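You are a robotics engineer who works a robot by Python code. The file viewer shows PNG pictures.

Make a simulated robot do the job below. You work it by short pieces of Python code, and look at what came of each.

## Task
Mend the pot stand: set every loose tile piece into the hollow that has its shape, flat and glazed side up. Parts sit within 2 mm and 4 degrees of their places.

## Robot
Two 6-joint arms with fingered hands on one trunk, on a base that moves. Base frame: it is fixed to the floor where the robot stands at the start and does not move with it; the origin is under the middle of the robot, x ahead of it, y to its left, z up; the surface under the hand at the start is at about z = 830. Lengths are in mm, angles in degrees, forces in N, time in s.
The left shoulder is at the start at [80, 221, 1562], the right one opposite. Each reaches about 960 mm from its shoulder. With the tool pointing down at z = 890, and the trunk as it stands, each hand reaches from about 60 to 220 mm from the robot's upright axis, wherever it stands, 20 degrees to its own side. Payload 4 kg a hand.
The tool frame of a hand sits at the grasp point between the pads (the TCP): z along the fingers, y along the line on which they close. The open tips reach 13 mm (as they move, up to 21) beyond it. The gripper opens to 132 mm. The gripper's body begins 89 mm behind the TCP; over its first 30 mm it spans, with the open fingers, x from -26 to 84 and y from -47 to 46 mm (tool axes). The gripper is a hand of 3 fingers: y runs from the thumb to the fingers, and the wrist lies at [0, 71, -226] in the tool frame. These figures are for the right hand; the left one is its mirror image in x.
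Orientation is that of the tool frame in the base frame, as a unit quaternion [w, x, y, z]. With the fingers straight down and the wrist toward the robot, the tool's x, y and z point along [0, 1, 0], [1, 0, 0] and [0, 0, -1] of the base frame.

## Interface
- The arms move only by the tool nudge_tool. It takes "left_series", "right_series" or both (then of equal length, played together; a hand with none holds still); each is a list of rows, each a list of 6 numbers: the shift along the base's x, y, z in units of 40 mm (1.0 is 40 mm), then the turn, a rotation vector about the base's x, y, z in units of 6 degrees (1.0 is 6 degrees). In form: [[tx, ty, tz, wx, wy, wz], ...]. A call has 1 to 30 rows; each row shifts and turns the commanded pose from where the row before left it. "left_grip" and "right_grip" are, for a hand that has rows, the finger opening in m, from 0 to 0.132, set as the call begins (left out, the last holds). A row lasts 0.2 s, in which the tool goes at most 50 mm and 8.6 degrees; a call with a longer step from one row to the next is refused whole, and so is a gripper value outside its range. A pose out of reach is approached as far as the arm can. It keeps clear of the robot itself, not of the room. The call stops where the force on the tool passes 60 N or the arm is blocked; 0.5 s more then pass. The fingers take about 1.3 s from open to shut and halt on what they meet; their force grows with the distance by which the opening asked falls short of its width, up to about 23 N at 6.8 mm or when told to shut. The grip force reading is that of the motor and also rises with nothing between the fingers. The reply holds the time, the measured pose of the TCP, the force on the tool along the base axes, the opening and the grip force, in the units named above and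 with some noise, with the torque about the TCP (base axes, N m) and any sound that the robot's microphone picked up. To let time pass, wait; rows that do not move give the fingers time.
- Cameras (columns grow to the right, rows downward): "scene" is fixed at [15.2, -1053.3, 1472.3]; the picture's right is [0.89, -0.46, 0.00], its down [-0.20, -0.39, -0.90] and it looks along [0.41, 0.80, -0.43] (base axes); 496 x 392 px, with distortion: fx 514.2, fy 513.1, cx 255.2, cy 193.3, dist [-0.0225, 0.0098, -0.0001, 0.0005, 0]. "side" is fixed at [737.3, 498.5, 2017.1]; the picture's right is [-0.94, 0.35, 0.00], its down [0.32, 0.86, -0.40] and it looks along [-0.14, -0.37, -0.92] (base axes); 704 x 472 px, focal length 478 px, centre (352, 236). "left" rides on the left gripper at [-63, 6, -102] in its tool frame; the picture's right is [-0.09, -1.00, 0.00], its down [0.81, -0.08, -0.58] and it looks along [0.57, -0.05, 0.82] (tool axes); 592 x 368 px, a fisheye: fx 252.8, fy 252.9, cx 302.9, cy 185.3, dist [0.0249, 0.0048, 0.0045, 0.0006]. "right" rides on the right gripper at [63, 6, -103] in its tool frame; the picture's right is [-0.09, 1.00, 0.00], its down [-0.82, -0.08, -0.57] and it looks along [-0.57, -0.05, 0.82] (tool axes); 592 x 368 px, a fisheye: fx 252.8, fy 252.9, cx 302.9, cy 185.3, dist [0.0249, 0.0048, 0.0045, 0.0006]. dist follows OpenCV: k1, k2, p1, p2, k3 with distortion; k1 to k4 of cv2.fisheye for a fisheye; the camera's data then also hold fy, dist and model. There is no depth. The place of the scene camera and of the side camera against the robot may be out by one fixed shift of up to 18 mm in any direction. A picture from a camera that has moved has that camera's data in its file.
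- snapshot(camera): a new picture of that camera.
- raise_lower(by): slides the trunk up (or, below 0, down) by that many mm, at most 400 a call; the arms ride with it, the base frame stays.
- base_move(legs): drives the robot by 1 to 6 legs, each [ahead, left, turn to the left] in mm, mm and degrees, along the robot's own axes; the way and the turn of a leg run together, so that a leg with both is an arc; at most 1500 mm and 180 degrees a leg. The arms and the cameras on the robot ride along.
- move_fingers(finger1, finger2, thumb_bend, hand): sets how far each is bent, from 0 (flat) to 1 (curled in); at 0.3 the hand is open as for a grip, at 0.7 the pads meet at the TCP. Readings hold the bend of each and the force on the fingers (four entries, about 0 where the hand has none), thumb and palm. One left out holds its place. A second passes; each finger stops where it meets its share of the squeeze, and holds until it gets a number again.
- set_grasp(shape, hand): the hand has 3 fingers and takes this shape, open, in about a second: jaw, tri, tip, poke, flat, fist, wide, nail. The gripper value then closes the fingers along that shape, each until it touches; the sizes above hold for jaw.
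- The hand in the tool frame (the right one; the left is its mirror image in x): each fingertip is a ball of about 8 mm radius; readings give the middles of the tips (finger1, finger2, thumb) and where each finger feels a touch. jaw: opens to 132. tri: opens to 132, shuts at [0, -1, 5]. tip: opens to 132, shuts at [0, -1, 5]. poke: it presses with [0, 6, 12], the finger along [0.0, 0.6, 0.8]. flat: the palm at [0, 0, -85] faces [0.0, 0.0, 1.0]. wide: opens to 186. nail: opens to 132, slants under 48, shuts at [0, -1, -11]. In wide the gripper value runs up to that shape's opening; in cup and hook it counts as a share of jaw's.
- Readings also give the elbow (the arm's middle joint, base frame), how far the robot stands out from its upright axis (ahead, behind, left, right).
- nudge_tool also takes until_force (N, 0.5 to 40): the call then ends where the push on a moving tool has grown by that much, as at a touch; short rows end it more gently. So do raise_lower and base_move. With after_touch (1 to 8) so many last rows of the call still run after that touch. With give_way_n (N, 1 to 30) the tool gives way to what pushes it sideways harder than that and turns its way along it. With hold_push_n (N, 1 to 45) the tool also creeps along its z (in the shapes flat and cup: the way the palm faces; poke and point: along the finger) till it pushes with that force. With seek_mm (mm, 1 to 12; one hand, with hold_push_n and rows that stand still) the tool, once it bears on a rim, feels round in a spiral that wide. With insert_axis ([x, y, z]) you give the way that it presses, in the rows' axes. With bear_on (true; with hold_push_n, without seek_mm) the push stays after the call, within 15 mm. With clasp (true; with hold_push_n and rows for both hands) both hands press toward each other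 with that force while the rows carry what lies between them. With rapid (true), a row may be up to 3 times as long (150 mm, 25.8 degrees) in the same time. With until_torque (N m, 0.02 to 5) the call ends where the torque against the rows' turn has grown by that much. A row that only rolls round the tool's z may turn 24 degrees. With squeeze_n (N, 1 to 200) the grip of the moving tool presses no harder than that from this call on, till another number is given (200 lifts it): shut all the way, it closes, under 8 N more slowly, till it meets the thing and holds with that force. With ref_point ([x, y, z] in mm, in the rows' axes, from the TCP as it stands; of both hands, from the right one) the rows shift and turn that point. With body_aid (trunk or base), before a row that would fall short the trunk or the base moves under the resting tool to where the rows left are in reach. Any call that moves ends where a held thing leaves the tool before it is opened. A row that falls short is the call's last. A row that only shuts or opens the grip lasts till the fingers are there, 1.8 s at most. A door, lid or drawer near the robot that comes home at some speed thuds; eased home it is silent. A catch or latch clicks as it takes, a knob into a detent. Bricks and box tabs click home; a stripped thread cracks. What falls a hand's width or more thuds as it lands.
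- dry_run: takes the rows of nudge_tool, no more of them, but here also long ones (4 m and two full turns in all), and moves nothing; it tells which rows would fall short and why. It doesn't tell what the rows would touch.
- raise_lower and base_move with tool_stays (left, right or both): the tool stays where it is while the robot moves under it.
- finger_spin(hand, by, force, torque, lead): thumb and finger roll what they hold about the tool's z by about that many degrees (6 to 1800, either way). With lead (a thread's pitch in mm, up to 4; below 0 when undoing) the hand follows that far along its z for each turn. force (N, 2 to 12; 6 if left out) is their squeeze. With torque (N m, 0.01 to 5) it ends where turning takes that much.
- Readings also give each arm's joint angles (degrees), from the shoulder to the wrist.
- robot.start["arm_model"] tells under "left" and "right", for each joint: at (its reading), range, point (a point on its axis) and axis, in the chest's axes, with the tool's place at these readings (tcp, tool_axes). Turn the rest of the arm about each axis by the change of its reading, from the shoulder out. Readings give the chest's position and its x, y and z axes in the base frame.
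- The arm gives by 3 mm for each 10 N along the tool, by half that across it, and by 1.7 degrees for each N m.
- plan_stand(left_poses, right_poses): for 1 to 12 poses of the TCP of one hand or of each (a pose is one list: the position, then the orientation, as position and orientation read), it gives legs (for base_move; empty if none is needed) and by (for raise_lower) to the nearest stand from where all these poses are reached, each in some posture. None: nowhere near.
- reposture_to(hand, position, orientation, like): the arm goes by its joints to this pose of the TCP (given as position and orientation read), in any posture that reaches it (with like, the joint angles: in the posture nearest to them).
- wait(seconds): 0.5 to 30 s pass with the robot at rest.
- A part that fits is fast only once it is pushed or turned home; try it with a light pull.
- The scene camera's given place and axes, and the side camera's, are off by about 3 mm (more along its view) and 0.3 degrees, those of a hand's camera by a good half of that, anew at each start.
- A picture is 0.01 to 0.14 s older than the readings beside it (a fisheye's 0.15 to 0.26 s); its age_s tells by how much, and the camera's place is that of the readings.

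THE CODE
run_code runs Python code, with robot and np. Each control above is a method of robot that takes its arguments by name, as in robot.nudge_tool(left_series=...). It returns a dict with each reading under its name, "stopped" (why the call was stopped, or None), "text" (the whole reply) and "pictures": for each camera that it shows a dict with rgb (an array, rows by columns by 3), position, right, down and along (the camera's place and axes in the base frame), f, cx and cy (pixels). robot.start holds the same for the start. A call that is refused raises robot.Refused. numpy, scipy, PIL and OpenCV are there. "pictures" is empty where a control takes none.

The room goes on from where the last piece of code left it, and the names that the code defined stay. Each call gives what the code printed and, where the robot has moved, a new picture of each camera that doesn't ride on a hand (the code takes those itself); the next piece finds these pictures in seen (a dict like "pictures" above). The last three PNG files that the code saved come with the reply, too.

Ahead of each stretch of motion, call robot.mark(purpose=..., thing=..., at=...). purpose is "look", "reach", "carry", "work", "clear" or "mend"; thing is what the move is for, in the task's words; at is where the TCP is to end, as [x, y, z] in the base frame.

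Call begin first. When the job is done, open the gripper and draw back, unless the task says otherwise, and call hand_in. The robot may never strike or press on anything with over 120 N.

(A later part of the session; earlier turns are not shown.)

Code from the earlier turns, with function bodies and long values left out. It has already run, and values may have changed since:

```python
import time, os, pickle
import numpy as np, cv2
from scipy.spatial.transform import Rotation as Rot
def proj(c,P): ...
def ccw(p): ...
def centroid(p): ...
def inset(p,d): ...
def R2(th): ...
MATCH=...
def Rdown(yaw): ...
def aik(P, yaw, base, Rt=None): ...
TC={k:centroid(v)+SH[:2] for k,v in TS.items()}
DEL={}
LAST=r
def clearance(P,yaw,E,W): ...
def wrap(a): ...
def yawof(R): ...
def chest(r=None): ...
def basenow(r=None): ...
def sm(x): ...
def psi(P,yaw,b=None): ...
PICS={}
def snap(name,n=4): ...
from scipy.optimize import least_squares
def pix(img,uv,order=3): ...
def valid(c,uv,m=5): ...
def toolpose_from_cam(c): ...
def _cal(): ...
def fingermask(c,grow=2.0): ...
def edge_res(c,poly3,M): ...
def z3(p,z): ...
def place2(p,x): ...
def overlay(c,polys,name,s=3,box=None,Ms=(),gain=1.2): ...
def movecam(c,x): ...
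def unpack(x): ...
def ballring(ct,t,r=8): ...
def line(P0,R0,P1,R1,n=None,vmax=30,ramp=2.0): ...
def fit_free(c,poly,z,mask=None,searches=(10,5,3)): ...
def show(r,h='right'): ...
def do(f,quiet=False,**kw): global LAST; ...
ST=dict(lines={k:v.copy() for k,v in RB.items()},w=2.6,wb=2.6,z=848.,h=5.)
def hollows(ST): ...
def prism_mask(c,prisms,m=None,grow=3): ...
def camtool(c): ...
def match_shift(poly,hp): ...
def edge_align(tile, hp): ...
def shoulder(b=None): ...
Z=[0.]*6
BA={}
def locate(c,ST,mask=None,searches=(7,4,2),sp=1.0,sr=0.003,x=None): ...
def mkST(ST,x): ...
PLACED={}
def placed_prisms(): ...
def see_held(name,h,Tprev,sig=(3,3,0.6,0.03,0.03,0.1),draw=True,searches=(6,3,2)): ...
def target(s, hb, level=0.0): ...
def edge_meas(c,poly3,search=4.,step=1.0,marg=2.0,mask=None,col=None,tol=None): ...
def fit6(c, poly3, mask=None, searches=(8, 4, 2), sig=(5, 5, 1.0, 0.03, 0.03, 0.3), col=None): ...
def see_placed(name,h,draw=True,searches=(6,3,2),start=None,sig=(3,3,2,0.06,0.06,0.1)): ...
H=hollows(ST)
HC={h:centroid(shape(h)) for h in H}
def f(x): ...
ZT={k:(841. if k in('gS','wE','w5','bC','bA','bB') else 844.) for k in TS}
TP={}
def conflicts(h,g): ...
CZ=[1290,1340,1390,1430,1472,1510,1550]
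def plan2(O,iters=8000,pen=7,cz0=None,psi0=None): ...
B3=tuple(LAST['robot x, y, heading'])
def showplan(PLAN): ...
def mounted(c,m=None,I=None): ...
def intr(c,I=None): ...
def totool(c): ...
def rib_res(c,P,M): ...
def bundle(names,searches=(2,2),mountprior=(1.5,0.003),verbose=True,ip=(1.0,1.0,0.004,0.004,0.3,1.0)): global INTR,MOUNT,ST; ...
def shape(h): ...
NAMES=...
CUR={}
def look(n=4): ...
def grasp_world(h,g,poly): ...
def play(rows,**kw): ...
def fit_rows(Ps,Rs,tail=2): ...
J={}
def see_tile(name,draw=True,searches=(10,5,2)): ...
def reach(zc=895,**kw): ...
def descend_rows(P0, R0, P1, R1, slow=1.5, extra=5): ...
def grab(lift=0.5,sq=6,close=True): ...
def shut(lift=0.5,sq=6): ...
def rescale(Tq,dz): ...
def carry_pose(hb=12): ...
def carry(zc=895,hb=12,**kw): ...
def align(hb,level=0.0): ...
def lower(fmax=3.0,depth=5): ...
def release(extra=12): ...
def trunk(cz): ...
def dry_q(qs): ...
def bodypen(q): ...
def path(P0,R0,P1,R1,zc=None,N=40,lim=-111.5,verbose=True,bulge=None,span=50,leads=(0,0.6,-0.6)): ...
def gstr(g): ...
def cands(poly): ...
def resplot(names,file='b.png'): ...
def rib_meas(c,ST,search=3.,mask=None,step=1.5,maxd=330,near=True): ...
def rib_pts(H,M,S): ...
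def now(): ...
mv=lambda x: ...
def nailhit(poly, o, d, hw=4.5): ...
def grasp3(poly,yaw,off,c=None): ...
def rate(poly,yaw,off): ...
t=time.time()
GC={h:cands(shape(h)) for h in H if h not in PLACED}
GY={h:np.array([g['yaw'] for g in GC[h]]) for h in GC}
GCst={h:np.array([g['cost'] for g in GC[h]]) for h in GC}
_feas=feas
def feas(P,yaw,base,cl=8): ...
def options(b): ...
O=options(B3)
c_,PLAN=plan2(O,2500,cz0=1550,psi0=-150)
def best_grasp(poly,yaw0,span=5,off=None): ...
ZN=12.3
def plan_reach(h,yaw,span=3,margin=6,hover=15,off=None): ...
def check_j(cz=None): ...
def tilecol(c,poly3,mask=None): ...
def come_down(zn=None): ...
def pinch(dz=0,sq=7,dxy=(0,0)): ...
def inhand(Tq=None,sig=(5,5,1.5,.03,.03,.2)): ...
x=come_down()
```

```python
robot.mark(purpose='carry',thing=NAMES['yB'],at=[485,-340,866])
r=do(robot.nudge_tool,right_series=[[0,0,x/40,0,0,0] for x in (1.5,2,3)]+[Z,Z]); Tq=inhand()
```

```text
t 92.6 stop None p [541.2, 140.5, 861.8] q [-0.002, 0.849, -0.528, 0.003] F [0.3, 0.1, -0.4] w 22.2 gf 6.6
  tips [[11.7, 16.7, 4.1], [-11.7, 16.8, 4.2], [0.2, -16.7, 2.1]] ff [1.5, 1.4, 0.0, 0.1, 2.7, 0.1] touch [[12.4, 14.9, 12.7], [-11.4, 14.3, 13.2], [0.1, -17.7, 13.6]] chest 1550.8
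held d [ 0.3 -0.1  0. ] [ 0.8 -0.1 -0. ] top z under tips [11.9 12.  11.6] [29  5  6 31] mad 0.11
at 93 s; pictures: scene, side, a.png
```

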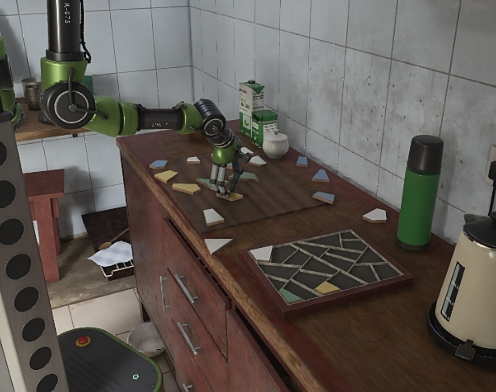

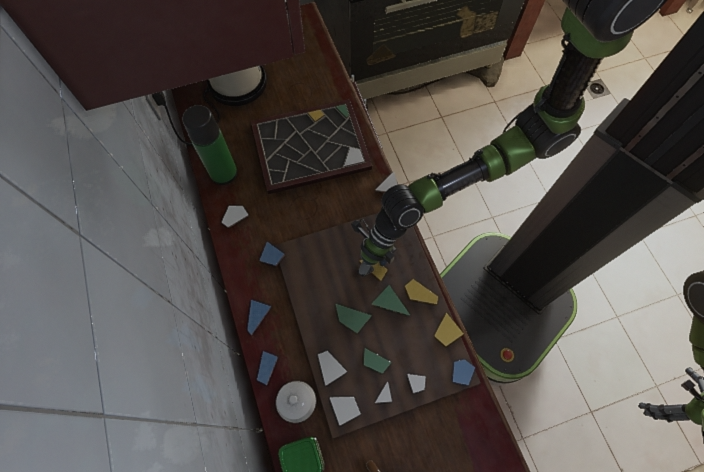

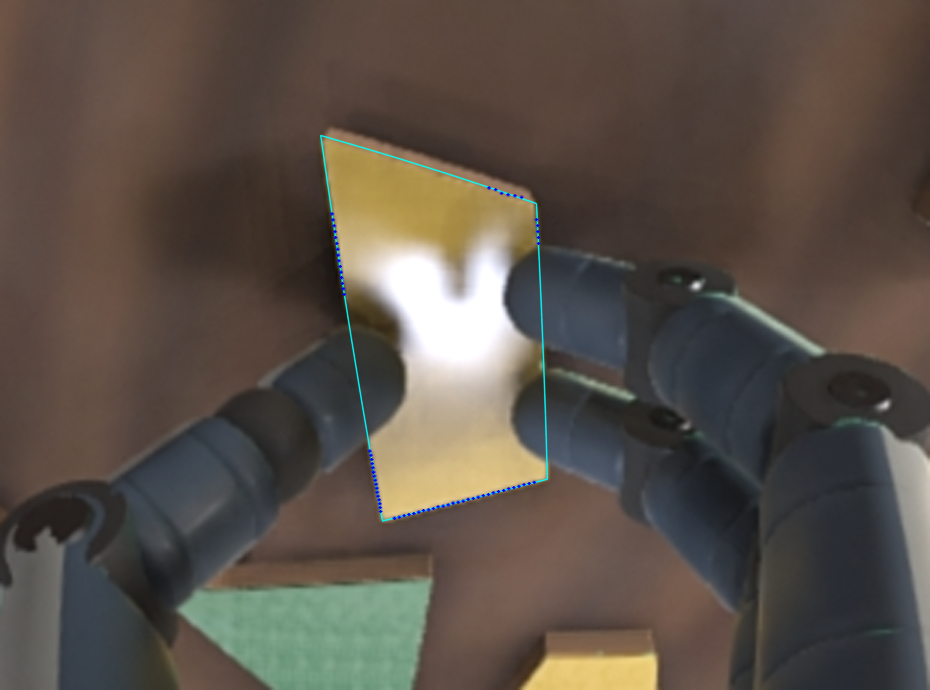

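```python
TH=8.4
def placed_prisms(): return [(z3(p,ST['z']-ST['h']+TH+0.3),z3(p,ST['z'])) for p in PLACED.values()]
def carry(zc=892,hb=11,**kw):
    P1,R1_=carry_pose(hb); robot.mark(purpose='carry',thing=NAMES[J['k']],at=(P1-[0,0,hb+4]).round().tolist())
    P0,Rr0=now(); Ps,Rs=path(P0,Rr0,P1,R1_,zc=zc,span=max(J['g']['w']/2+10,np.abs(J['Tq'][:,:2]).max())+12,**kw); r=play(fit_rows(Ps,Rs,3))
    if r['right_finger_force']<2: raise RuntimeError('lost?')
    J['s']=see_held(look(),J['h'],J['Tq'],sig=(3,3,0.6,0.02,0.02,0.1)); J['Tq']=J['s']['Tq']
carry(); align(2.5)
```

```text
path yaw -154->-160 lead 0.0 bulge 0 tilt 0 err 0.000 clear 151 body 0 Jmin [ 21. -17.   0.  58.  19. -80.  87.] Jmax [ 91.  20.   0. 102.  41. -45. 149.]
t 96.1 stop None p [479.1, -340.2, 879.9] q [0.003, 0.816, -0.578, 0.0] F [0.5, -0.2, 0.1] w 22.2 gf 6.9
  tips [[11.7, 15.8, 3.9], [-11.6, 15.8, 3.9], [0.2, -16.7, 2.1]] ff [1.2, 1.3, 0.0, 0.0, 2.5, 0.0] touch [[12.0, 14.9, 13.6], [-11.4, 14.8, 13.3], [-0.1, -18.0, 12.3]] chest 1551.1
in hand d [-0.21 -0.21  0.5 ] [ 0.1  0.  -0.1] n [ 7  5 29 25] res 0.13 ztool 12.3 | cam [-0.9  0.8 -1.2] [-0.    0.19 -0.03] 1275 mad 0.19
need dxy [0.64 0.89] dyaw 0.03 tilt [-0.4  0.3] bottom over ribs [10.5 10.4 10.8 11. ] gaps [1.7 0.5 0.4 2.3] tcp [ 479.  -338.4  880.9]
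step [ 0.64  0.89 -8.19 -0.    0.    0.03]
in hand d [-0.06 -0.02  0.04] [ 0.  0. -0.] n [ 8  5 29 25] res 0.10 ztool 12.3 | cam [ 1.2 -1.1  0. ] [-0.17  0.12 -0.15] 1201 mad 0.20
need dxy [-0.66  0.89] dyaw 0.08 tilt [-0.5  0.4] bottom over ribs [2.4 2.3 2.8 3.1] gaps [2.4 1.7 0.5 1.1] tcp [ 480.3 -338.4  872.9]
at 98 s; pictures: scene, side, a.png
```

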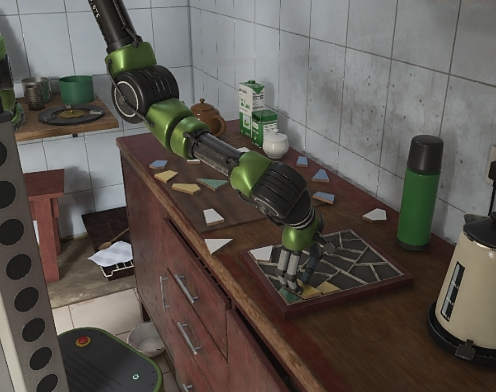

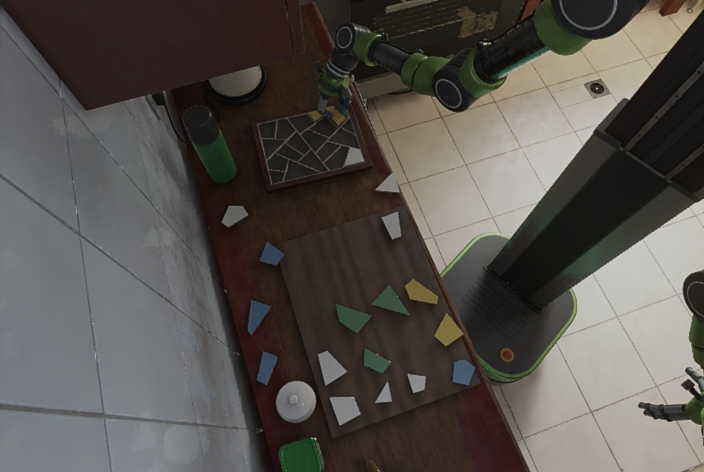

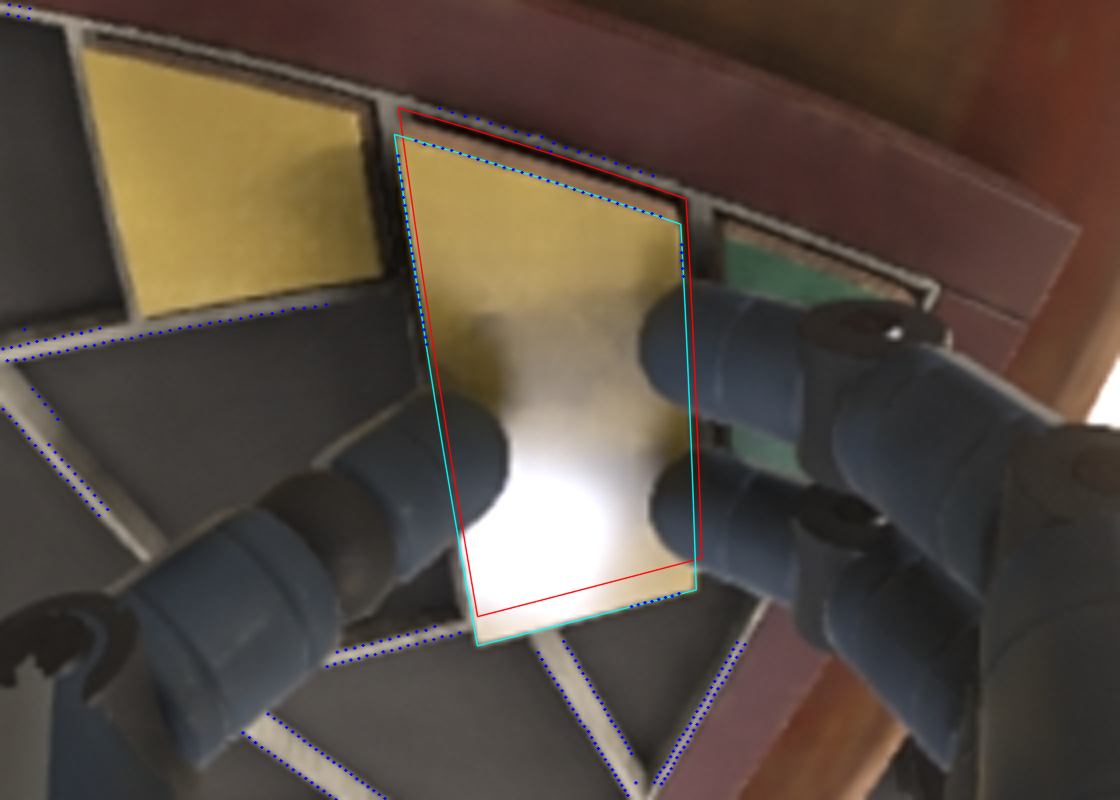

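```python
def lower(hb=-3.0,fmax=3.0):
    s=J['s']; D=s['hb']-hb; n=max(2,int(np.ceil(D/1.5))); rows=np.zeros((n+1,6)); rows[1:,2]=-D/n/40
    Pn,Rn=target(s,s['hb']); rows[0,:2]=0.9*(Pn-s['P'])[:2]/40; rows[0,5]=0.9*np.degrees(s['th'])/6
    if np.hypot(*s['dxy'])<0.35 and abs(s['th'])<0.005: rows=rows[1:]
    r=do(robot.nudge_tool,right_series=rows.tolist()+[Z,Z],until_force=fmax)
    J['s']=see_held(look(),J['h'],J['Tq'],sig=(1,1,0.4,0.01,0.01,0.03),searches=(4,2)); return J['s']
def tipgap():
    t=np.array(LAST['right_fingertips']); return max(t[0,1],t[1,1])-t[2,1]-17
def see_placed(name,h,draw=True,searches=(6,3,2),start=None,sig=(3,3,2,0.06,0.06,0.1)):
    c=PICS[name]; cm=mounted(c); zt=ST['z']-ST['h']+TH; sh=shape(h); T=z3(sh,zt)
    mask=prism_mask(cm,[(T+[0,0,1],z3(sh,ST['z']))]+placed_prisms(),fingermask(c))
    PLACED[h]=sh
    d,xc,Mr,rr=locate(cm,ST,mask,searches=searches); BA[name]=dict(mask=mask,x=xc,sp=0.9,sr=0.002)
    fm=fingermask(c,1)
    q,x,M,res=fit6(d,T if start is None else start,fm,searches=(5,3,2),sig=sig)
    q2,x2,M2,res2=fit6(d,T,fm,searches=(5,3,2),sig=(3,3,.01,1e-4,1e-4,0.1))
    print('H%d free: d'%h,x[:3].round(2),np.degrees(x[3:]).round(1),'res %.2f'%(1.48*np.median(abs(res))),'| flat: d',x2[:2].round(2),'yaw %.1f'%np.degrees(x2[5]),'res %.2f'%(1.48*np.median(abs(res2))),np.bincount(M2[:,0].astype(int),minlength=len(T)),'| ribs',len(Mr),'mad %.2f'%(1.48*np.median(abs(rr))))
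    PLACED[h]=q2[:,:2]
    if draw:
        uv=proj(d,T.mean(0)); x0=int(np.clip(uv[0]-140,0,312)); y0=int(np.clip(uv[1]-105,0,168))
        overlay(d,[(z3(hollows(ST)[h],ST['z']),(255,0,0))],'a.png',4,(x0,y0,x0+280,y0+200),Ms=[M2])
    return d
def release(extra=8):
    h=J['h']; P=J['s']['P']; robot.mark(purpose='clear',thing=NAMES[J['k']],at=(P+[0,0,10]).round().tolist())
    w=tipgap()+extra
    r=do(robot.nudge_tool,right_series=[Z,Z,[0,0,2/40,0,0,0],[0,0,4/40,0,0,0],[0,0,4/40,0,0,0],Z,Z],right_grip=round(w/1000,4))
    return see_placed(look(),h)
s=lower()
if s['gap'].min()>0.2 and s['hb']<-1.5: release()
```

```text
t 99.7 stop stopped in row 6 (right hand): the force on the tool changed p [479.8, -337.9, 870.8] q [0.003, 0.816, -0.578, 0.0] F [-0.7, 0.6, 0.2] w 21.6 gf 6.6
  tips [[11.7, 14.4, 4.3], [-12.1, 16.9, 3.7], [0.2, -16.7, 2.1]] ff [0.0, 2.4, 0.0, 0.0, 2.1, 0.1] touch [None, [-7.8, 15.0, 13.1], [-2.8, -18.0, 12.8]] chest 1551.0
in hand d [ 0.49  0.56 -0.73] [-0.2 -1.7  1.2] n [14  5 27 28] res 0.47 ztool 11.6 | cam [-0.7 -0.3  0.3] [-0.19  0.09 -0.09] 1213 mad 0.19
need dxy [ 1.4  -0.98] dyaw 1.27 tilt [ 0.3 -1.1] bottom over ribs [1.7 1.5 0.4 0.1] gaps [-0.5 -0.1  1.5  1.7] tcp [ 478.7 -336.1  870.4]
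at 100 s; pictures: scene, side, a.png
```

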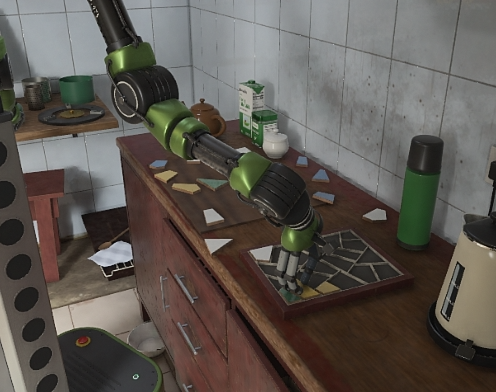

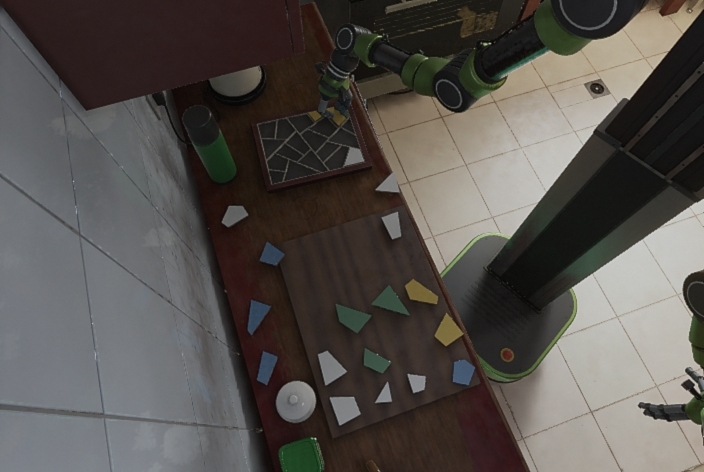

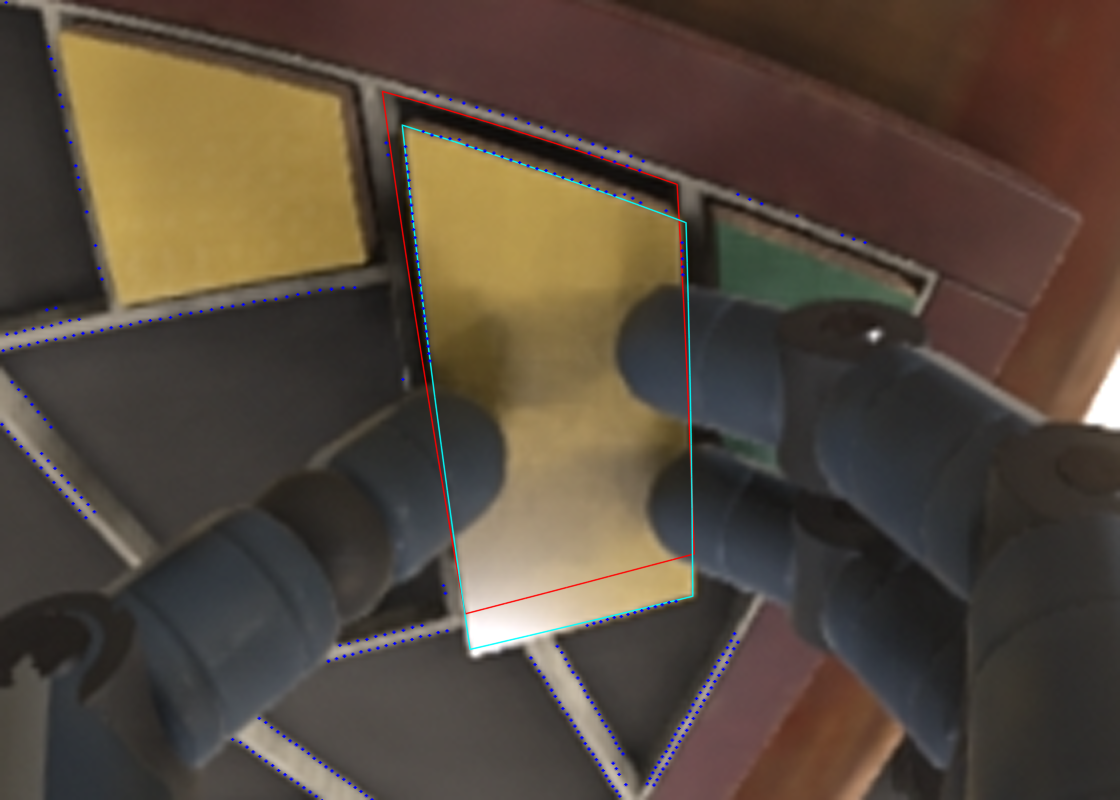

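```python
Tq=J['Tq']
for it in range(2):
    s=see_held(CUR['pic'],14,Tq,sig=(3,3,2,0.12,0.12,0.1),searches=(4,2)); Tq=s['Tq']
print(Tq.round(1)); print(s['Bw'].round(1)); print(hollows(ST)[14].round(1)); J['s']=s; J['Tq']=Tq
```

```text
in hand d [0.18 0.37 0.28] [ 1.7 -4.4  0.9] n [13  6 28 28] res 0.33 ztool 12.6 | cam [-0.7 -0.3  0.3] [-0.19  0.09 -0.09] 1213 mad 0.19
need dxy [ 1.2  -1.77] dyaw 0.93 tilt [-0.6 -4.2] bottom over ribs [ 2.9  1.3 -2.4 -2.3] gaps [-0.9  0.5  2.6  1.5] tcp [ 478.7 -336.1  870.4]
in hand d [-0.01 -0.    0.01] [ 0.3 -0.1  0. ] n [13  6 28 28] res 0.33 ztool 12.6 | cam [-0.7 -0.3  0.3] [-0.19  0.09 -0.09] 1213 mad 0.19
need dxy [ 1.17 -1.8 ] dyaw 0.96 tilt [-0.8 -4.4] bottom over ribs [ 3.1  1.3 -2.5 -2.2] gaps [-0.9  0.5  2.6  1.4] tcp [ 478.7 -336.1  870.4]
[[-36.8 -19.5   9.3]
 [-29.9  14.2  11.3]
 [ 25.2  15.1  15.1]
 [ 40.2 -16.5  14.7]]
[[ 484.9 -294.4  853. ]
 [ 455.4 -312.1  851.2]
 [ 473.  -364.4  847.5]
 [ 507.7 -367.9  847.7]]
[[ 486.2 -293.8]
 [ 454.5 -313.8]
 [ 473.6 -367.7]
 [ 511.5 -370.8]]
at 100 s; pictures: a.png
```

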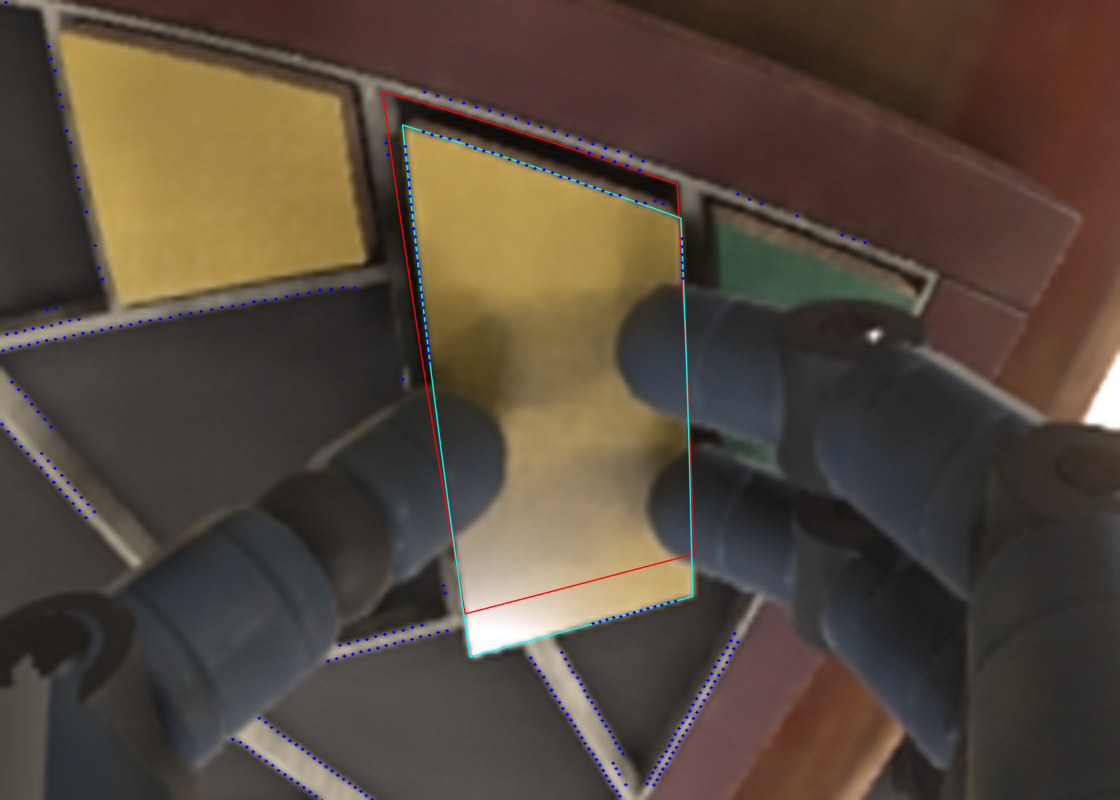

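```python
r=do(robot.nudge_tool,right_series=[[0.5/40,-0.8/40,0,0,0,0.4/6]]*2+[Z,Z,Z])
s=see_held(look(),14,J['Tq'],sig=(2,2,1,0.05,0.05,0.05),searches=(4,2)); J['s']=s; J['Tq']=s['Tq']
```

```text
t 100.8 stop None p [481.6, -339.0, 870.2] q [0.003, 0.82, -0.573, 0.0] F [-0.6, 0.3, -0.4] w 21.5 gf 6.6
  tips [[11.7, 14.4, 4.3], [-12.2, 17.1, 4.6], [0.2, -16.7, 2.1]] ff [0.1, 2.0, 0.0, 0.0, 1.7, 0.0] touch [None, [-7.5, 14.7, 13.2], [-2.6, -18.5, 12.3]] chest 1551.1
in hand d [-0.03  0.23  0.18] [0.5 0.2 0.1] n [16  6 29 28] res 0.30 ztool 12.8 | cam [-1.2  0.3  0.3] [-0.12  0.1  -0.02] 1221 mad 0.20
need dxy [ 0.41 -0.  ] dyaw 0.49 tilt [-1.2 -4.4] bottom over ribs [ 3.2  1.2 -2.5 -2. ] gaps [1.1 0.9 1.1 1.6] tcp [ 479.7 -337.9  870.7]
at 101 s; pictures: scene, side, a.png
```

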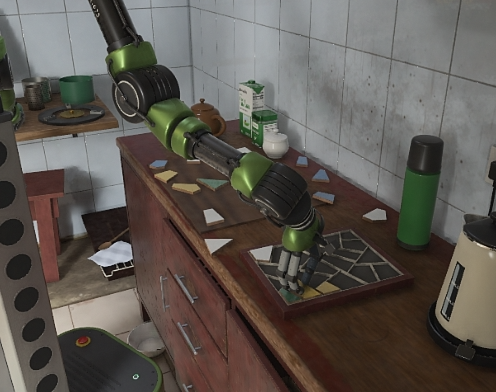

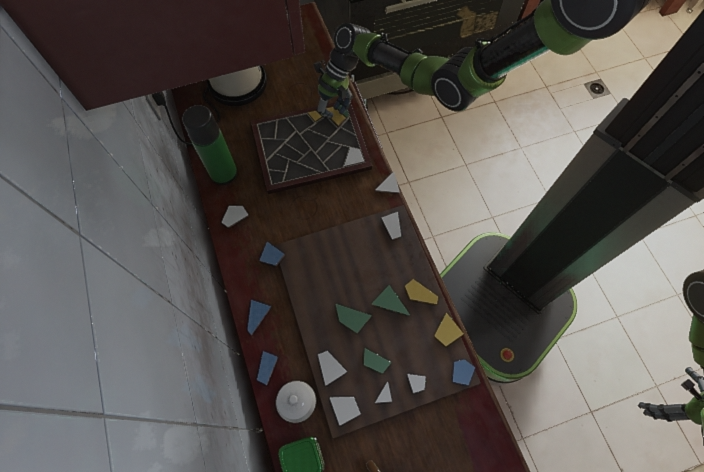

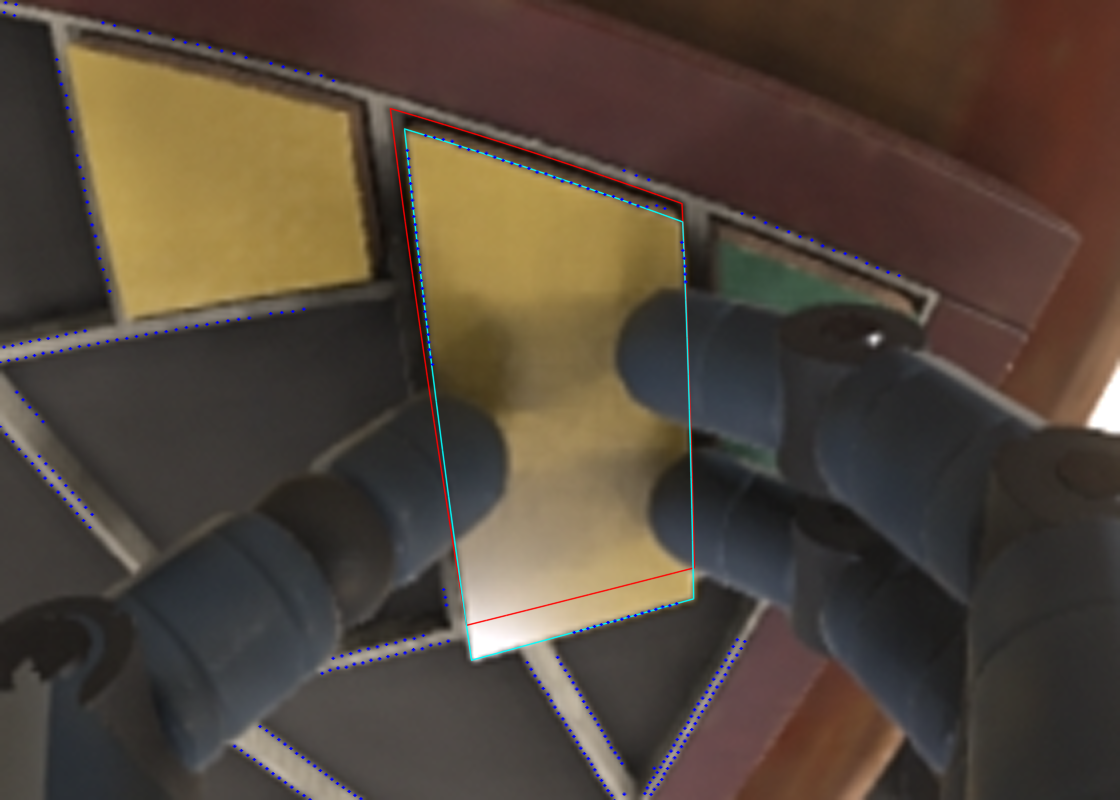

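```python
d=release(extra=10)
```

```text
t 102.8 stop None p [481.1, -338.8, 879.5] q [0.003, 0.82, -0.573, 0.0] F [0.5, 0.1, 0.3] w 25.8 gf 0.0
  tips [[12.3, 23.0, 6.0], [-11.4, 21.0, 5.2], [0.0, -22.3, 4.5]] ff [0.1, 0.0, 0.0, 0.0, 0.0, 0.0] touch None chest 1551.1
H14 free: d [-0.04  0.11  1.57] [-0.9  0.8 -0.3] res 0.13 | flat: d [-0.17  0.59] yaw -0.2 res 0.47 [ 5 41 29 43] | ribs 1259 mad 0.19
at 103 s; pictures: scene, side, a.png
```

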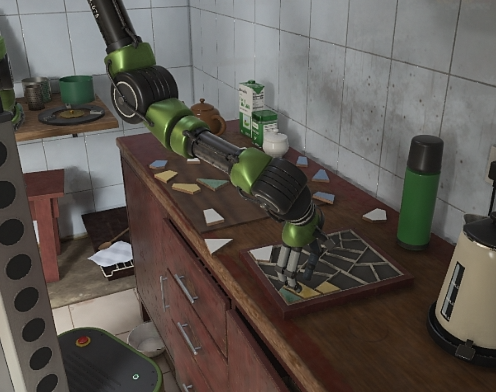

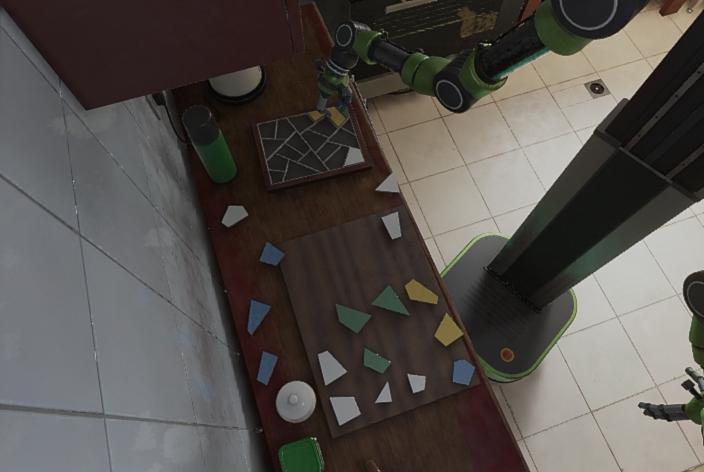

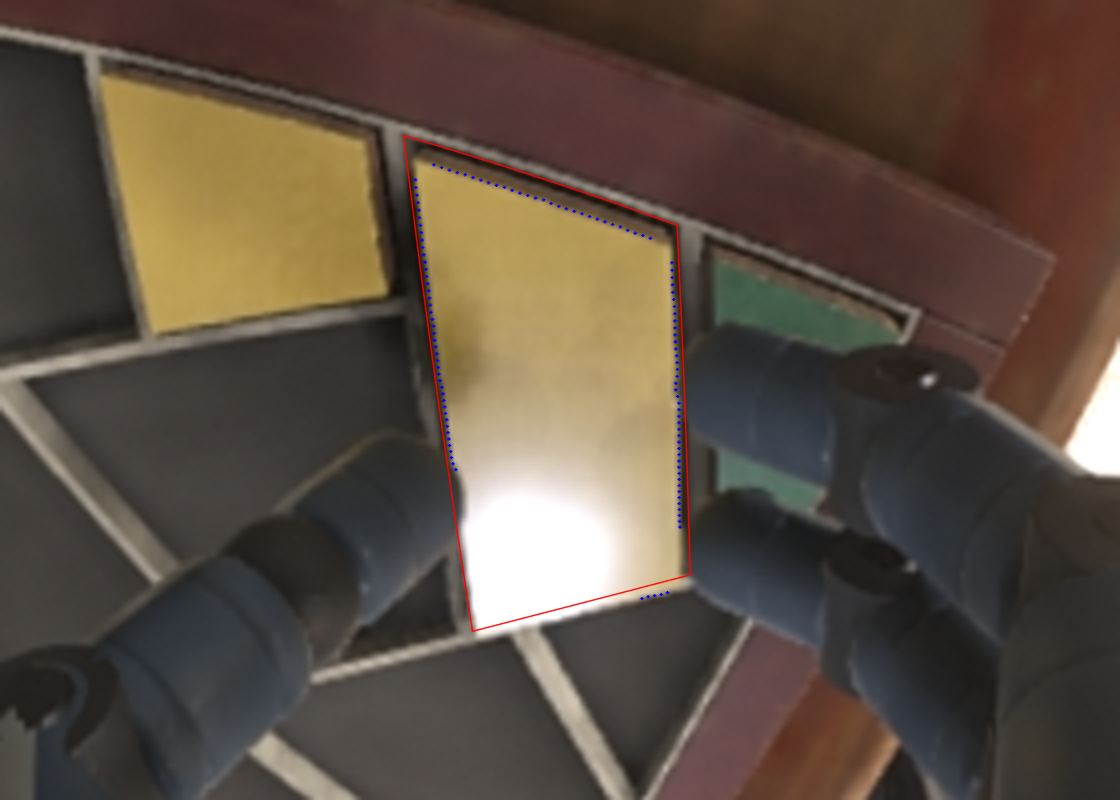

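```python
SINCE={13:13,15:20}
nums=lambda n:int(n[1:]) if n[0]=='p' else -1
print([(n,PICS[n]['read']['t']) for n in BA if nums(n)>20])
SINCE[1]=[nums(n) for n in BA if PICS[n]['read']['t']==85.5][0]; SINCE[14]=nums(CUR['pic'])
def bacam(n): return movecam(mounted(PICS[n]),BA[n]['x'])
def multi(h,names,zt=None,verbose=True,sigz=3,inset0=None):
    sh=shape(h); zt=ST['z']-ST['h']+TH if zt is None else zt; cen=np.r_[centroid(sh),zt]; x=np.zeros(7)
    mv=lambda x:(z3(inset(sh,x[6]),zt)-cen)@Rot.from_rotvec(x[3:6]).as_matrix().T+cen+x[:3]
    for s in (4,2):
        D=[]
        for n in names:
            d=bacam(n); uv=proj(d,mv(x))
            if not valid(d,uv).any(): continue
            m=fingermask(PICS[n],2)
            if 'held' in BA[n]: m=prism_mask(d,[BA[n]['held']],m)
            M=edge_meas(d,mv(x),s,mask=m,step=2.)
            if len(M)>8: D.append((d,M,n))
        f=lambda x:np.concatenate([edge_res(d,mv(x),M)*M[:,6]*np.clip(130/np.linalg.norm(d['position']-cen),0.3,1)*0.6 for d,M,n in D]+[x/np.array([4,4,sigz,.08,.08,.1,0.3 if inset0 is None else inset0])*.5])
        x=least_squares(f,x,loss='cauchy',f_scale=0.1*s,x_scale=[1,1,1,.02,.02,.02,.3]).x
    if verbose: print('H%d views %d dxy %s ztop %.2f tilt %s yaw %.1f inset %.2f mad %.2f'%(h,len(D),x[:2].round(2),zt+x[2],np.degrees(x[3:5]).round(1),np.degrees(x[5]),x[6],1.48*np.median(np.abs(np.concatenate([edge_res(d,mv(x),M) for d,M,n in D])))))
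    return mv(x),x
BAN=['r0','p1','p9','p13','p17','p20','p24','p25','p%d'%SINCE[1],'p%d'%(SINCE[14]-4),'p%d'%SINCE[14]]
for n in BAN[2:]: BA[n]['w']=0.8; BA[n]['sp']=0.9
bundle(BAN,searches=(2,2),ip=(0.5,0.5,0.002,0.002,0.3,1.0))
for h in PLACED: multi(h,[n for n in BAN if nums(n)>=SINCE[h]])
```

```text
[('p24', 68.3), ('p25', 72.1), ('p28', 77.9), ('p29', 80.0), ('p30', 82.1), ('p31', 83.0), ('p32', 85.5), ('p37', 96.1), ('p38', 98.1), ('p39', 99.7), ('p40', 100.8), ('p41', 102.8)]
z 850.22 w 2.37 wb 1.30 h 4.90 mount [-0.43  0.37 -0.25] [-0.05 -0.22 -0.12] intr [ 1.367e-01 -5.368e-01 -0.000e+00 -5.000e-04 -1.360e-02 -1.298e-01]
  r0 673 mad 0.16 [0.54 0.12 0.24] [-0.11  0.02 -0.05]
  p1 246 mad 0.12 [ 0.15  0.15 -1.32] [-0.01 -0.16 -0.13]
  p9 485 mad 0.15 [ 0.21 -1.71  0.98] [-0.04 -0.02 -0.05]
  p13 455 mad 0.17 [-0.65  0.01 -0.3 ] [-0.02 -0.03 -0.05]
  p17 535 mad 0.14 [-0.04  1.31  0.79] [-0.02 -0.03  0.04]
  p20 508 mad 0.13 [ 0.06  0.07 -1.11] [-0.01  0.04  0.07]
  p24 357 mad 0.19 [-0.16 -0.23  0.54] [ 0.03  0.05 -0.02]
  p25 359 mad 0.21 [ 0.68 -0.44  1.23] [-0.05 -0.1   0.24]
  p32 713 mad 0.15 [-0.6   0.12 -0.75] [-0.01  0.08  0.  ]
  p37 758 mad 0.13 [-0.43  0.55 -1.06] [ 0.03  0.1  -0.03]
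  p41 749 mad 0.14 [ 0.34  0.14 -0.09] [-0.1  -0.02 -0.07]
H13 views 4 dxy [ 0.5  -0.13] ztop 853.89 tilt [-0.7 -0.3] yaw -0.1 inset -0.04 mad 0.14
H15 views 3 dxy [-0.2   0.37] ztop 854.30 tilt [-0.6  0. ] yaw -0.3 inset -0.00 mad 0.18
H1 views 3 dxy [1.05 0.36] ztop 853.98 tilt [0.6 0.1] yaw 0.3 inset -0.02 mad 0.13
H14 views 1 dxy [0.02 0.13] ztop 855.34 tilt [-1.2  0.7] yaw -0.4 inset -0.02 mad 0.10
at 103 s; pictures: none, as the robot has not moved
```

```python
TH=8.7; ZN=11.7; PL3={}
for h in PLACED:
    q,x=multi(h,[n for n in BAN if nums(n)>=SINCE[h]],verbose=False,sigz=0.3); PLACED[h]=q[:,:2]
def ztop(): return ST['z']-ST['h']+TH
def locate(c,ST,mask=None,searches=(7,4,2),sp=1.0,sr=0.003,x=None,tmask=None,skip=()):
    x=np.zeros(6) if x is None else x; H=hollows(ST)
    for s in searches:
        d=movecam(c,x); M=rib_meas(d,ST,s,mask); P=rib_pts(H,M,ST); wt=np.clip(M[:,7]/1.5,0.3,1); TM=[]
        if tmask is not None:
            for h,p in PLACED.items():
                T=z3(p,ztop())
                if h in skip or not valid(d,proj(d,T)).any(): continue
                m=edge_meas(d,T,s,mask=tmask,step=2.5)
                if len(m)>5: TM.append((T,m,0.6*np.clip(130/np.linalg.norm(d['position']-T.mean(0)),0.3,1)))
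        def f(x):
            d=movecam(c,x); return np.concatenate([rib_res(d,P,M)*wt]+[edge_res(d,T,m)*m[:,6]*w for T,m,w in TM]+[x[:3]/sp*.5,x[3:]/sr*.5])
        x=least_squares(f,x,loss='cauchy',f_scale=s/5,x_scale=[1,1,1,.01,.01,.01]).x
    d=movecam(c,x); d['ntile']=sum(len(m) for T,m,w in TM); return d,x,M,rib_res(d,P,M)
def see_held(name,h,Tprev,sig=(3,3,0.6,0.03,0.03,0.1),draw=True,searches=(6,3,2)):
    c=PICS[name]; fm=fingermask(c,1)
    Tq,x,M,res=fit6(totool(c),Tprev,fm,searches=(6,3,2),sig=sig)
    cm=mounted(c); Pt,Rt=camtool(cm); Tw=Tq@Rt.T+Pt
    tmask=prism_mask(cm,[(Tw,Tw-[0,0,TH])],fingermask(c,3)); mask=prism_mask(cm,placed_prisms(),tmask,grow=2)
    d,xc,Mr,rr=locate(cm,ST,mask,searches=searches,tmask=tmask)
    Pt,Rt=camtool(d); Tw=Tq@Rt.T+Pt
    BA[name]=dict(mask=mask,x=xc,sp=0.9,sr=0.002,w=0.8,held=(Tw,Tw-[0,0,TH]))
    cen=Tw.mean(0); n=np.linalg.svd(Tw-cen)[2][2]; n*=np.sign(n[2]); Bw=Tw-TH*n
    hp=hollows(ST)[h]; th,tr,gp=edge_align(Bw[:,:2],hp); cb=centroid(Bw[:,:2]); dxy=R2(th)@cb+tr-cb
    e=np.roll(hp,-1,0)-hp; e/=np.linalg.norm(e,axis=1,keepdims=True); nn=np.c_[-e[:,1],e[:,0]]
    gnow=np.minimum(((Bw[:,:2]-hp)*nn).sum(1),((np.roll(Bw[:,:2],-1,0)-hp)*nn).sum(1))
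    print(name,'in hand d',x[:3].round(2),np.degrees(x[3:]).round(1),np.bincount(M[:,0].astype(int),minlength=len(Tq)),'mad %.2f'%(1.48*np.median(abs(res))),'ztool %.1f'%Tq[:,2].mean(),'| cam',xc[:3].round(1),len(Mr),d['ntile'],'mad %.2f'%(1.48*np.median(abs(rr))))
    print('   need',dxy.round(2),'dyaw %.2f'%np.degrees(th),'tilt',np.degrees(n[:2]).round(1),'hb',(Bw[:,2]-ST['z']).round(1),'gaps',gnow.round(1),'tcp',Pt.round(1),'ff',np.array(c['read']['right_finger forces'])[[0,1,4]])
    if draw:
        uv=proj(d,Tw.mean(0)); x0=int(np.clip(uv[0]-140,0,312)); y0=int(np.clip(uv[1]-105,0,168))
        overlay(d,[(z3(hp,ST['z']),(255,0,0)),(Tw,(0,255,255))],'a.png',3,(x0,y0,x0+280,y0+200),Ms=[M,Mr[:,1:]])
    return dict(Tq=Tq,Tw=Tw,Bw=Bw,n=n,th=th,dxy=dxy,cb=cb,P=Pt,R=Rt,gap=gnow,cam=d,hb=Bw[:,2].mean()-ST['z'],mad=1.48*np.median(abs(res)))
def carry_pose(hb=12):
    Tq=J['Tq']; R0_=Rdown(J['g']['yaw']); Tw=Tq@R0_.T; th,tr,gp=edge_align(Tw[:,:2],hollows(ST)[J['h']])
    return np.r_[tr,ST['z']+hb+TH+Tq[:,2].mean()],Rdown(J['g']['yaw']+np.degrees(th))
def see_placed(name,h,draw=True,searches=(6,3,2),start=None,sig=(3,3,2,0.06,0.06,0.1)):
    c=PICS[name]; cm=mounted(c); zt=ztop(); sh=shape(h); T=z3(sh,zt); PLACED[h]=sh; SINCE.setdefault(h,nums(name))
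    tmask=fingermask(c,3); mask=prism_mask(cm,placed_prisms(),tmask,grow=2)
    d,xc,Mr,rr=locate(cm,ST,mask,searches=searches,tmask=tmask,skip=(h,)); BA[name]=dict(mask=mask,x=xc,sp=0.9,sr=0.002,w=0.8)
    fm=fingermask(c,1)
    q,x,M,res=fit6(d,T if start is None else start,fm,searches=(5,3,2),sig=sig)
    q2,x2,M2,res2=fit6(d,T,fm,searches=(5,3,2),sig=(3,3,.01,1e-4,1e-4,0.1))
    print(name,'H%d free: d'%h,x[:3].round(2),np.degrees(x[3:]).round(1),'res %.2f'%(1.48*np.median(abs(res))),'| flat: d',x2[:2].round(2),'yaw %.1f'%np.degrees(x2[5]),'res %.2f'%(1.48*np.median(abs(res2))),np.bincount(M2[:,0].astype(int),minlength=len(T)),'| ribs',len(Mr),d['ntile'],'mad %.2f'%(1.48*np.median(abs(rr))))
    PLACED[h]=q2[:,:2]
    if draw:
        uv=proj(d,T.mean(0)); x0=int(np.clip(uv[0]-140,0,312)); y0=int(np.clip(uv[1]-105,0,168))
        overlay(d,[(z3(hollows(ST)[h],ST['z']),(255,0,0))],'b.png',3,(x0,y0,x0+280,y0+200),Ms=[M2])
    return d
def pinch(dz=0,sq=9,up=(1.5,2,2)):
    r=do(robot.nudge_tool,right_series=([[0,0,dz/40,0,0,0]] if dz else [])+[Z,Z,Z]+[[0,0,x/40,0,0,0] for x in up]+[Z,Z],right_grip=0.0,squeeze_n=sq)
    Tq=J['Tq'].copy(); Tq=rescale(Tq,0)+[0,0,12.1-Tq[:,2].mean()]
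    return inhand(Tq)
def holding():
    t=LAST.get('right_touch'); ff=np.array(LAST['right_finger forces'])[[0,1,4]]
    return t is not None and all(x is not None and x[2]>10.5 for x in t) and ff.min()>0.5
def step(hb,gain=1.0,level=0.0):
    s=J['s']; Pn,Rn=target(s,hb,level); d=Pn-s['P']; rv=np.degrees(Rot.from_matrix(Rn@s['R'].T).as_rotvec()); n=max(1,int(np.ceil(abs(d[2])/3.5)))
    rows=np.zeros((n,6)); rows[:,2]=d[2]/n/40; m=max(1,n-1); rows[:m,:2]=gain*d[:2]/40/m; rows[:m,3:]=gain*rv/6/m
    r=do(robot.nudge_tool,quiet=True,right_series=rows.tolist()+[Z,Z,Z])
    J['s']=see_held(look(),J['h'],J['Tq'],sig=(1,1,0.2,0.006,0.006,0.03),searches=(4,2)); J['Tq']=J['s']['Tq']
    print('   cmd',(rows.sum(0)*[40,40,40,6,6,6]).round(2),'got',(J['s']['P']-s['P']).round(2)); return J['s']
def sink(hb=-2.8,fmax=3.0):
    s=J['s']; D=s['hb']-hb; n=max(2,int(np.ceil(D/1.5))); rows=np.zeros((n,6)); rows[:,2]=-D/n/40
    r=do(robot.nudge_tool,quiet=True,right_series=rows.tolist()+[Z,Z],until_force=fmax)
    J['s']=see_held(look(),J['h'],J['Tq'],sig=(1,1,0.4,0.02,0.02,0.03),searches=(4,2)); J['Tq']=J['s']['Tq']
    print('   sink stopped' if r['stopped'] else '   sunk','got',(J['s']['P']-s['P']).round(2)); return r['stopped'] is None
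def set_in(extra=9):
    s=step(2.0+0.5*np.ptp(J['s']['Bw'][:,2]))
    for it in range(4):
        if s['gap'].min()>=0.75: break
        s=step(max(1.5+0.5*np.ptp(s['Bw'][:,2]),s['hb']-0.5),gain=0.75)
    else: raise RuntimeError('not lined up')
    ok=sink(); s=J['s']
    if ok and s['gap'].min()>-0.1 and (s['Bw'][:,2].max()-ST['z'])<-0.3: return release(extra)
    print('LOOK before letting go')
def pick():
    x=come_down()
    if abs(x[2])>2.6 or np.hypot(*x[:2])>3.5: raise RuntimeError('check pose')
    dz=-x[2] if abs(x[2])>0.9 else 0
    if dz>0.0 or dz<0.0:
        do(robot.nudge_tool,quiet=True,right_series=[[0,0,dz/40,0,0,0]])
    pinch(); print('holding',holding()); return holding()
O=options(B3); c_,PLAN=plan2(O,2500,cz0=1550,psi0=-105); showplan(PLAN)
```

```text
2 y5 cost 23 pick -62 place 24 psi -94 65 w 88 ang 10 [8. 8. 0.] com 3.7 1550 set()
4 gT cost 28 pick -179 place -147 psi 154 -114 w 71 ang 17 [12. 12.  0.] com 1.3 1550 set()
18 gA cost 2 pick -137 place 120 psi -170 163 w 35 ang 2 [2. 2. 2.] com 2.8 1550 set()
9 wE cost 11 pick 62 place -114 psi 99 -75 w 66 ang 4 [2. 2. 0.] com 2.4 1390 set()
16 wT cost 10 pick -54 place 174 psi -94 -129 w 31 ang 5 [1. 1. 0.] com 6.1 1390 set()
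17 gB cost 10 pick -137 place 45 psi -157 95 w 48 ang 8 [9. 9. 7.] com 3.1 1390 set()
12 wA cost 12 pick -179 place -165 psi 146 -115 w 52 ang 11 [2. 2. 1.] com 4.7 1390 set()
20 yA cost 16 pick -62 place 33 psi -113 84 w 55 ang 14 [12. 12. 15.] com 3.1 1390 set()
8 wD cost 9 pick 89 place 120 psi 98 162 w 68 ang 2 [0. 2. 2.] com 3.0 1390 set()
19 wB cost 10 pick 96 place 117 psi 70 162 w 70 ang 5 [5. 5. 6.] com 3.4 1390 set()
7 bA cost 6 pick 145 place -141 psi 129 -102 w 33 ang 5 [5. 5. 6.] com 2.5 1340 set()
5 wS cost 11 pick -115 place -117 psi -161 -87 w 39 ang 4 [0. 0. 0.] com 1.3 1340 set()
10 bC cost 11 pick -137 place 165 psi -130 -151 w 47 ang 10 [ 7.  7. 10.] com 2.9 1340 set()
6 bl5 cost 11 pick -37 place 54 psi -95 88 w 47 ang 9 [9. 9. 9.] com 4.6 1340 set()
3 bB cost 17 pick 142 place -150 psi 136 -112 w 41 ang 14 [14. 14. 15.] com 2.8 1340 set()
11 w5 cost 9 pick -164 place 69 psi -145 113 w 69 ang 0 [0. 1. 0.] com 3.2 1340 set()
at 103 s; pictures: none, as the robot has not moved
```

```python
for h,ys in ((12,(15,16,-164,-165)),):
    for i,g in enumerate(GC[h]):
        if g['yaw'] in ys: GCst[h][i]=g['cost']=3.
def tilebest(b,hs):
    out={}
    for h in hs:
        k=MATCH[h][0]; cl=-15 if k=='bA' else 5; best=(99,)
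        for cz in CZ:
            f=feas([*TC[k],ZT[k]+11],GY[h]-DEL[h],(*b,cz),cl)&feas([*TC[k],ZT[k]+26],GY[h]-DEL[h],(*b,cz),cl)&feas([*HC[h],866],GY[h],(*b,cz))&feas([*HC[h],881],GY[h],(*b,cz))
            if not f.any(): continue
            q0=aik(np.r_[TC[k],860],GY[h]-DEL[h],(*b,cz))[0]; q1=aik(np.r_[HC[h],870],GY[h],(*b,cz))[0]
            c=np.where(f,GCst[h]+np.abs(q0[:,6]-q1[:,6])/50+3*(q0[:,6]*q1[:,6]<0),99); i=int(c.argmin())
            if c[i]<best[0]-0.2: best=(round(float(c[i]),1),int(GY[h][i]),cz,round(float(GCst[h][i])))
        out[h]=best
    return out
hs=[h for h in GC if h not in PLACED]; here=tilebest(B3,hs); print({MATCH[h][0]:here[h] for h in hs})
res=[]
for hd in (0,12,26):
    bx=338-(150*(np.cos(np.radians(hd))+np.sin(np.radians(hd)))+100)
    for by in (-50,0,50,100,150,350,420):
        o=tilebest((bx,by,hd),hs); res.append((round(sum(min(o[h][0],here[h][0]) for h in hs)),round(bx),by,hd,o))
res.sort(key=lambda r:r[0]); print(sum(here[h][0] for h in hs))
for r_ in res[:6]: print(r_[:4],{MATCH[h][0]:r_[4][h] for h in hs if r_[4][h][0]<here[h][0]-1})
```

```text
{'y5': (29.4, 24, 1510, 24), 'bB': (24.9, -150, 1430, 17), 'gT': (36.6, -147, 1510, 29), 'wS': (12.6, -117, 1340, 11), 'bl5': (16.9, -126, 1510, 11), 'bA': (14.3, -141, 1340, 7), 'wD': (10.6, 120, 1390, 9), 'wE': (18.2, -114, 1390, 12), 'bC': (11.9, 165, 1290, 12), 'w5': (17.0, 69, 1390, 9), 'wA': (10.6, -165, 1472, 3), 'wT': (11.2, 174, 1290, 11), 'gB': (14.7, -135, 1550, 10), 'gA': (8.2, -126, 1472, 8), 'wB': (12.4, 117, 1390, 11), 'yA': (22.8, -150, 1510, 17)}
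272.3
(235, 60, 150, 12) {'y5': (27.4, -78, 1550, 21), 'gT': (16.9, -30, 1550, 15), 'wD': (6.9, -60, 1550, 6), 'wE': (14.0, 123, 1550, 8), 'yA': (14.8, 117, 1550, 8)}
(237, 88, 100, 0) {'y5': (21.3, 132, 1550, 16), 'gT': (16.8, -30, 1550, 15), 'wD': (7.0, -60, 1550, 6), 'wE': (14.3, 123, 1510, 8)}
(237, 60, 100, 12) {'y5': (26.3, -72, 1550, 20), 'gT': (16.8, -30, 1550, 15), 'wD': (7.0, -60, 1550, 6), 'wE': (14.3, 123, 1510, 8), 'yA': (17.8, 114, 1510, 11)}
(239, 88, 50, 0) {'y5': (23.8, -63, 1550, 17), 'gT': (16.6, -30, 1550, 15), 'wD': (7.0, -60, 1550, 6), 'wE': (14.2, 123, 1550, 8)}
(239, 60, 0, 12) {'y5': (23.8, -63, 1550, 17), 'gT': (16.6, -30, 1550, 15), 'wD': (7.0, -60, 1550, 6), 'wE': (14.4, 123, 1510, 8)}
(239, 37, 100, 26) {'y5': (27.4, -78, 1550, 21), 'gT': (21.0, 93, 1550, 19), 'wD': (6.9, -60, 1550, 6), 'wE': (14.1, 123, 1550, 8), 'yA': (14.8, 117, 1550, 8)}
at 103 s; pictures: none, as the robot has not moved
```

```python
plan_reach(17,-136,span=1); check_j()
q,mad=reach()
if mad<0.4: ok=pick()
```

```text
gB yaw -135.0 off -1.5 w 47.9 ang 9 worst 9 ds 2.8 com 2.6 nang [7. 7. 9.] edges [2, 2, 0] cost 10
  hover True [   3.   31.    0.   38.  -13. -107.  -19.] clear 151 body 0
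  pick True [   3.   34.    0.   30.  -13. -102.  -18.] clear 146 body 0
  over True [ 86.  12.   0.  70.  38. -94.  73.] clear 203 body 0
  place True [ 86.  13.   0.  67.  38. -91.  71.] clear 203 body 0
path yaw -160->43 lead 0.0 bulge 0 tilt 18 err 0.000 clear 120 body 0 Jmin [   3.    1.    0.   37.  -13. -113.  -20.] Jmax [ 91.  32.   0.  88.  40. -78.  87.]
t 109.6 stop None p [647.0, 246.2, 870.5] q [-0.003, 0.4, 0.917, -0.001] F [-0.6, -0.3, -0.2] w 58.8 gf 0.0
  tips [[11.5, 38.0, 5.1], [-11.1, 37.1, 5.3], [-0.5, -38.8, 4.8]] ff [0.0, 0.1, 0.0, 0.0, 0.0, 0.1] touch None chest 1551.3
tile gB d [-1.3  0.2  2.5] yaw 0.1 [89 40 46 51] mad 0.15
down d [0.9 0.3 0.3] [-0.  -0.2  0.1] z 12.01 [89 40 46 51] mad 0.19 ff [0.1, 0.1, 0.0, 0.0, 0.0, 0.0] z read 857.0
t 113.1 stop None p [645.5, 246.6, 862.1] q [-0.002, 0.4, 0.916, 0.002] F [0.5, -0.7, -0.1] w 31.5 gf 9.3
  tips [[11.5, 25.7, 4.7], [-11.7, 22.3, 5.5], [0.1, -22.6, 3.8]] ff [3.6, 2.3, 0.0, 0.1, 5.7, 0.1] touch [[14.9, 23.3, 13.9], [-7.5, 22.4, 13.8], [5.6, -24.4, 13.7]] chest 1551.2
held d [ 0.1 -0.   2.2] [-0.1 -0.4 -0.2] top z under tips [14.3 14.1 14.4] [67 37 15 51] mad 0.17
holding True
at 113 s; pictures: scene, side, a.png
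```

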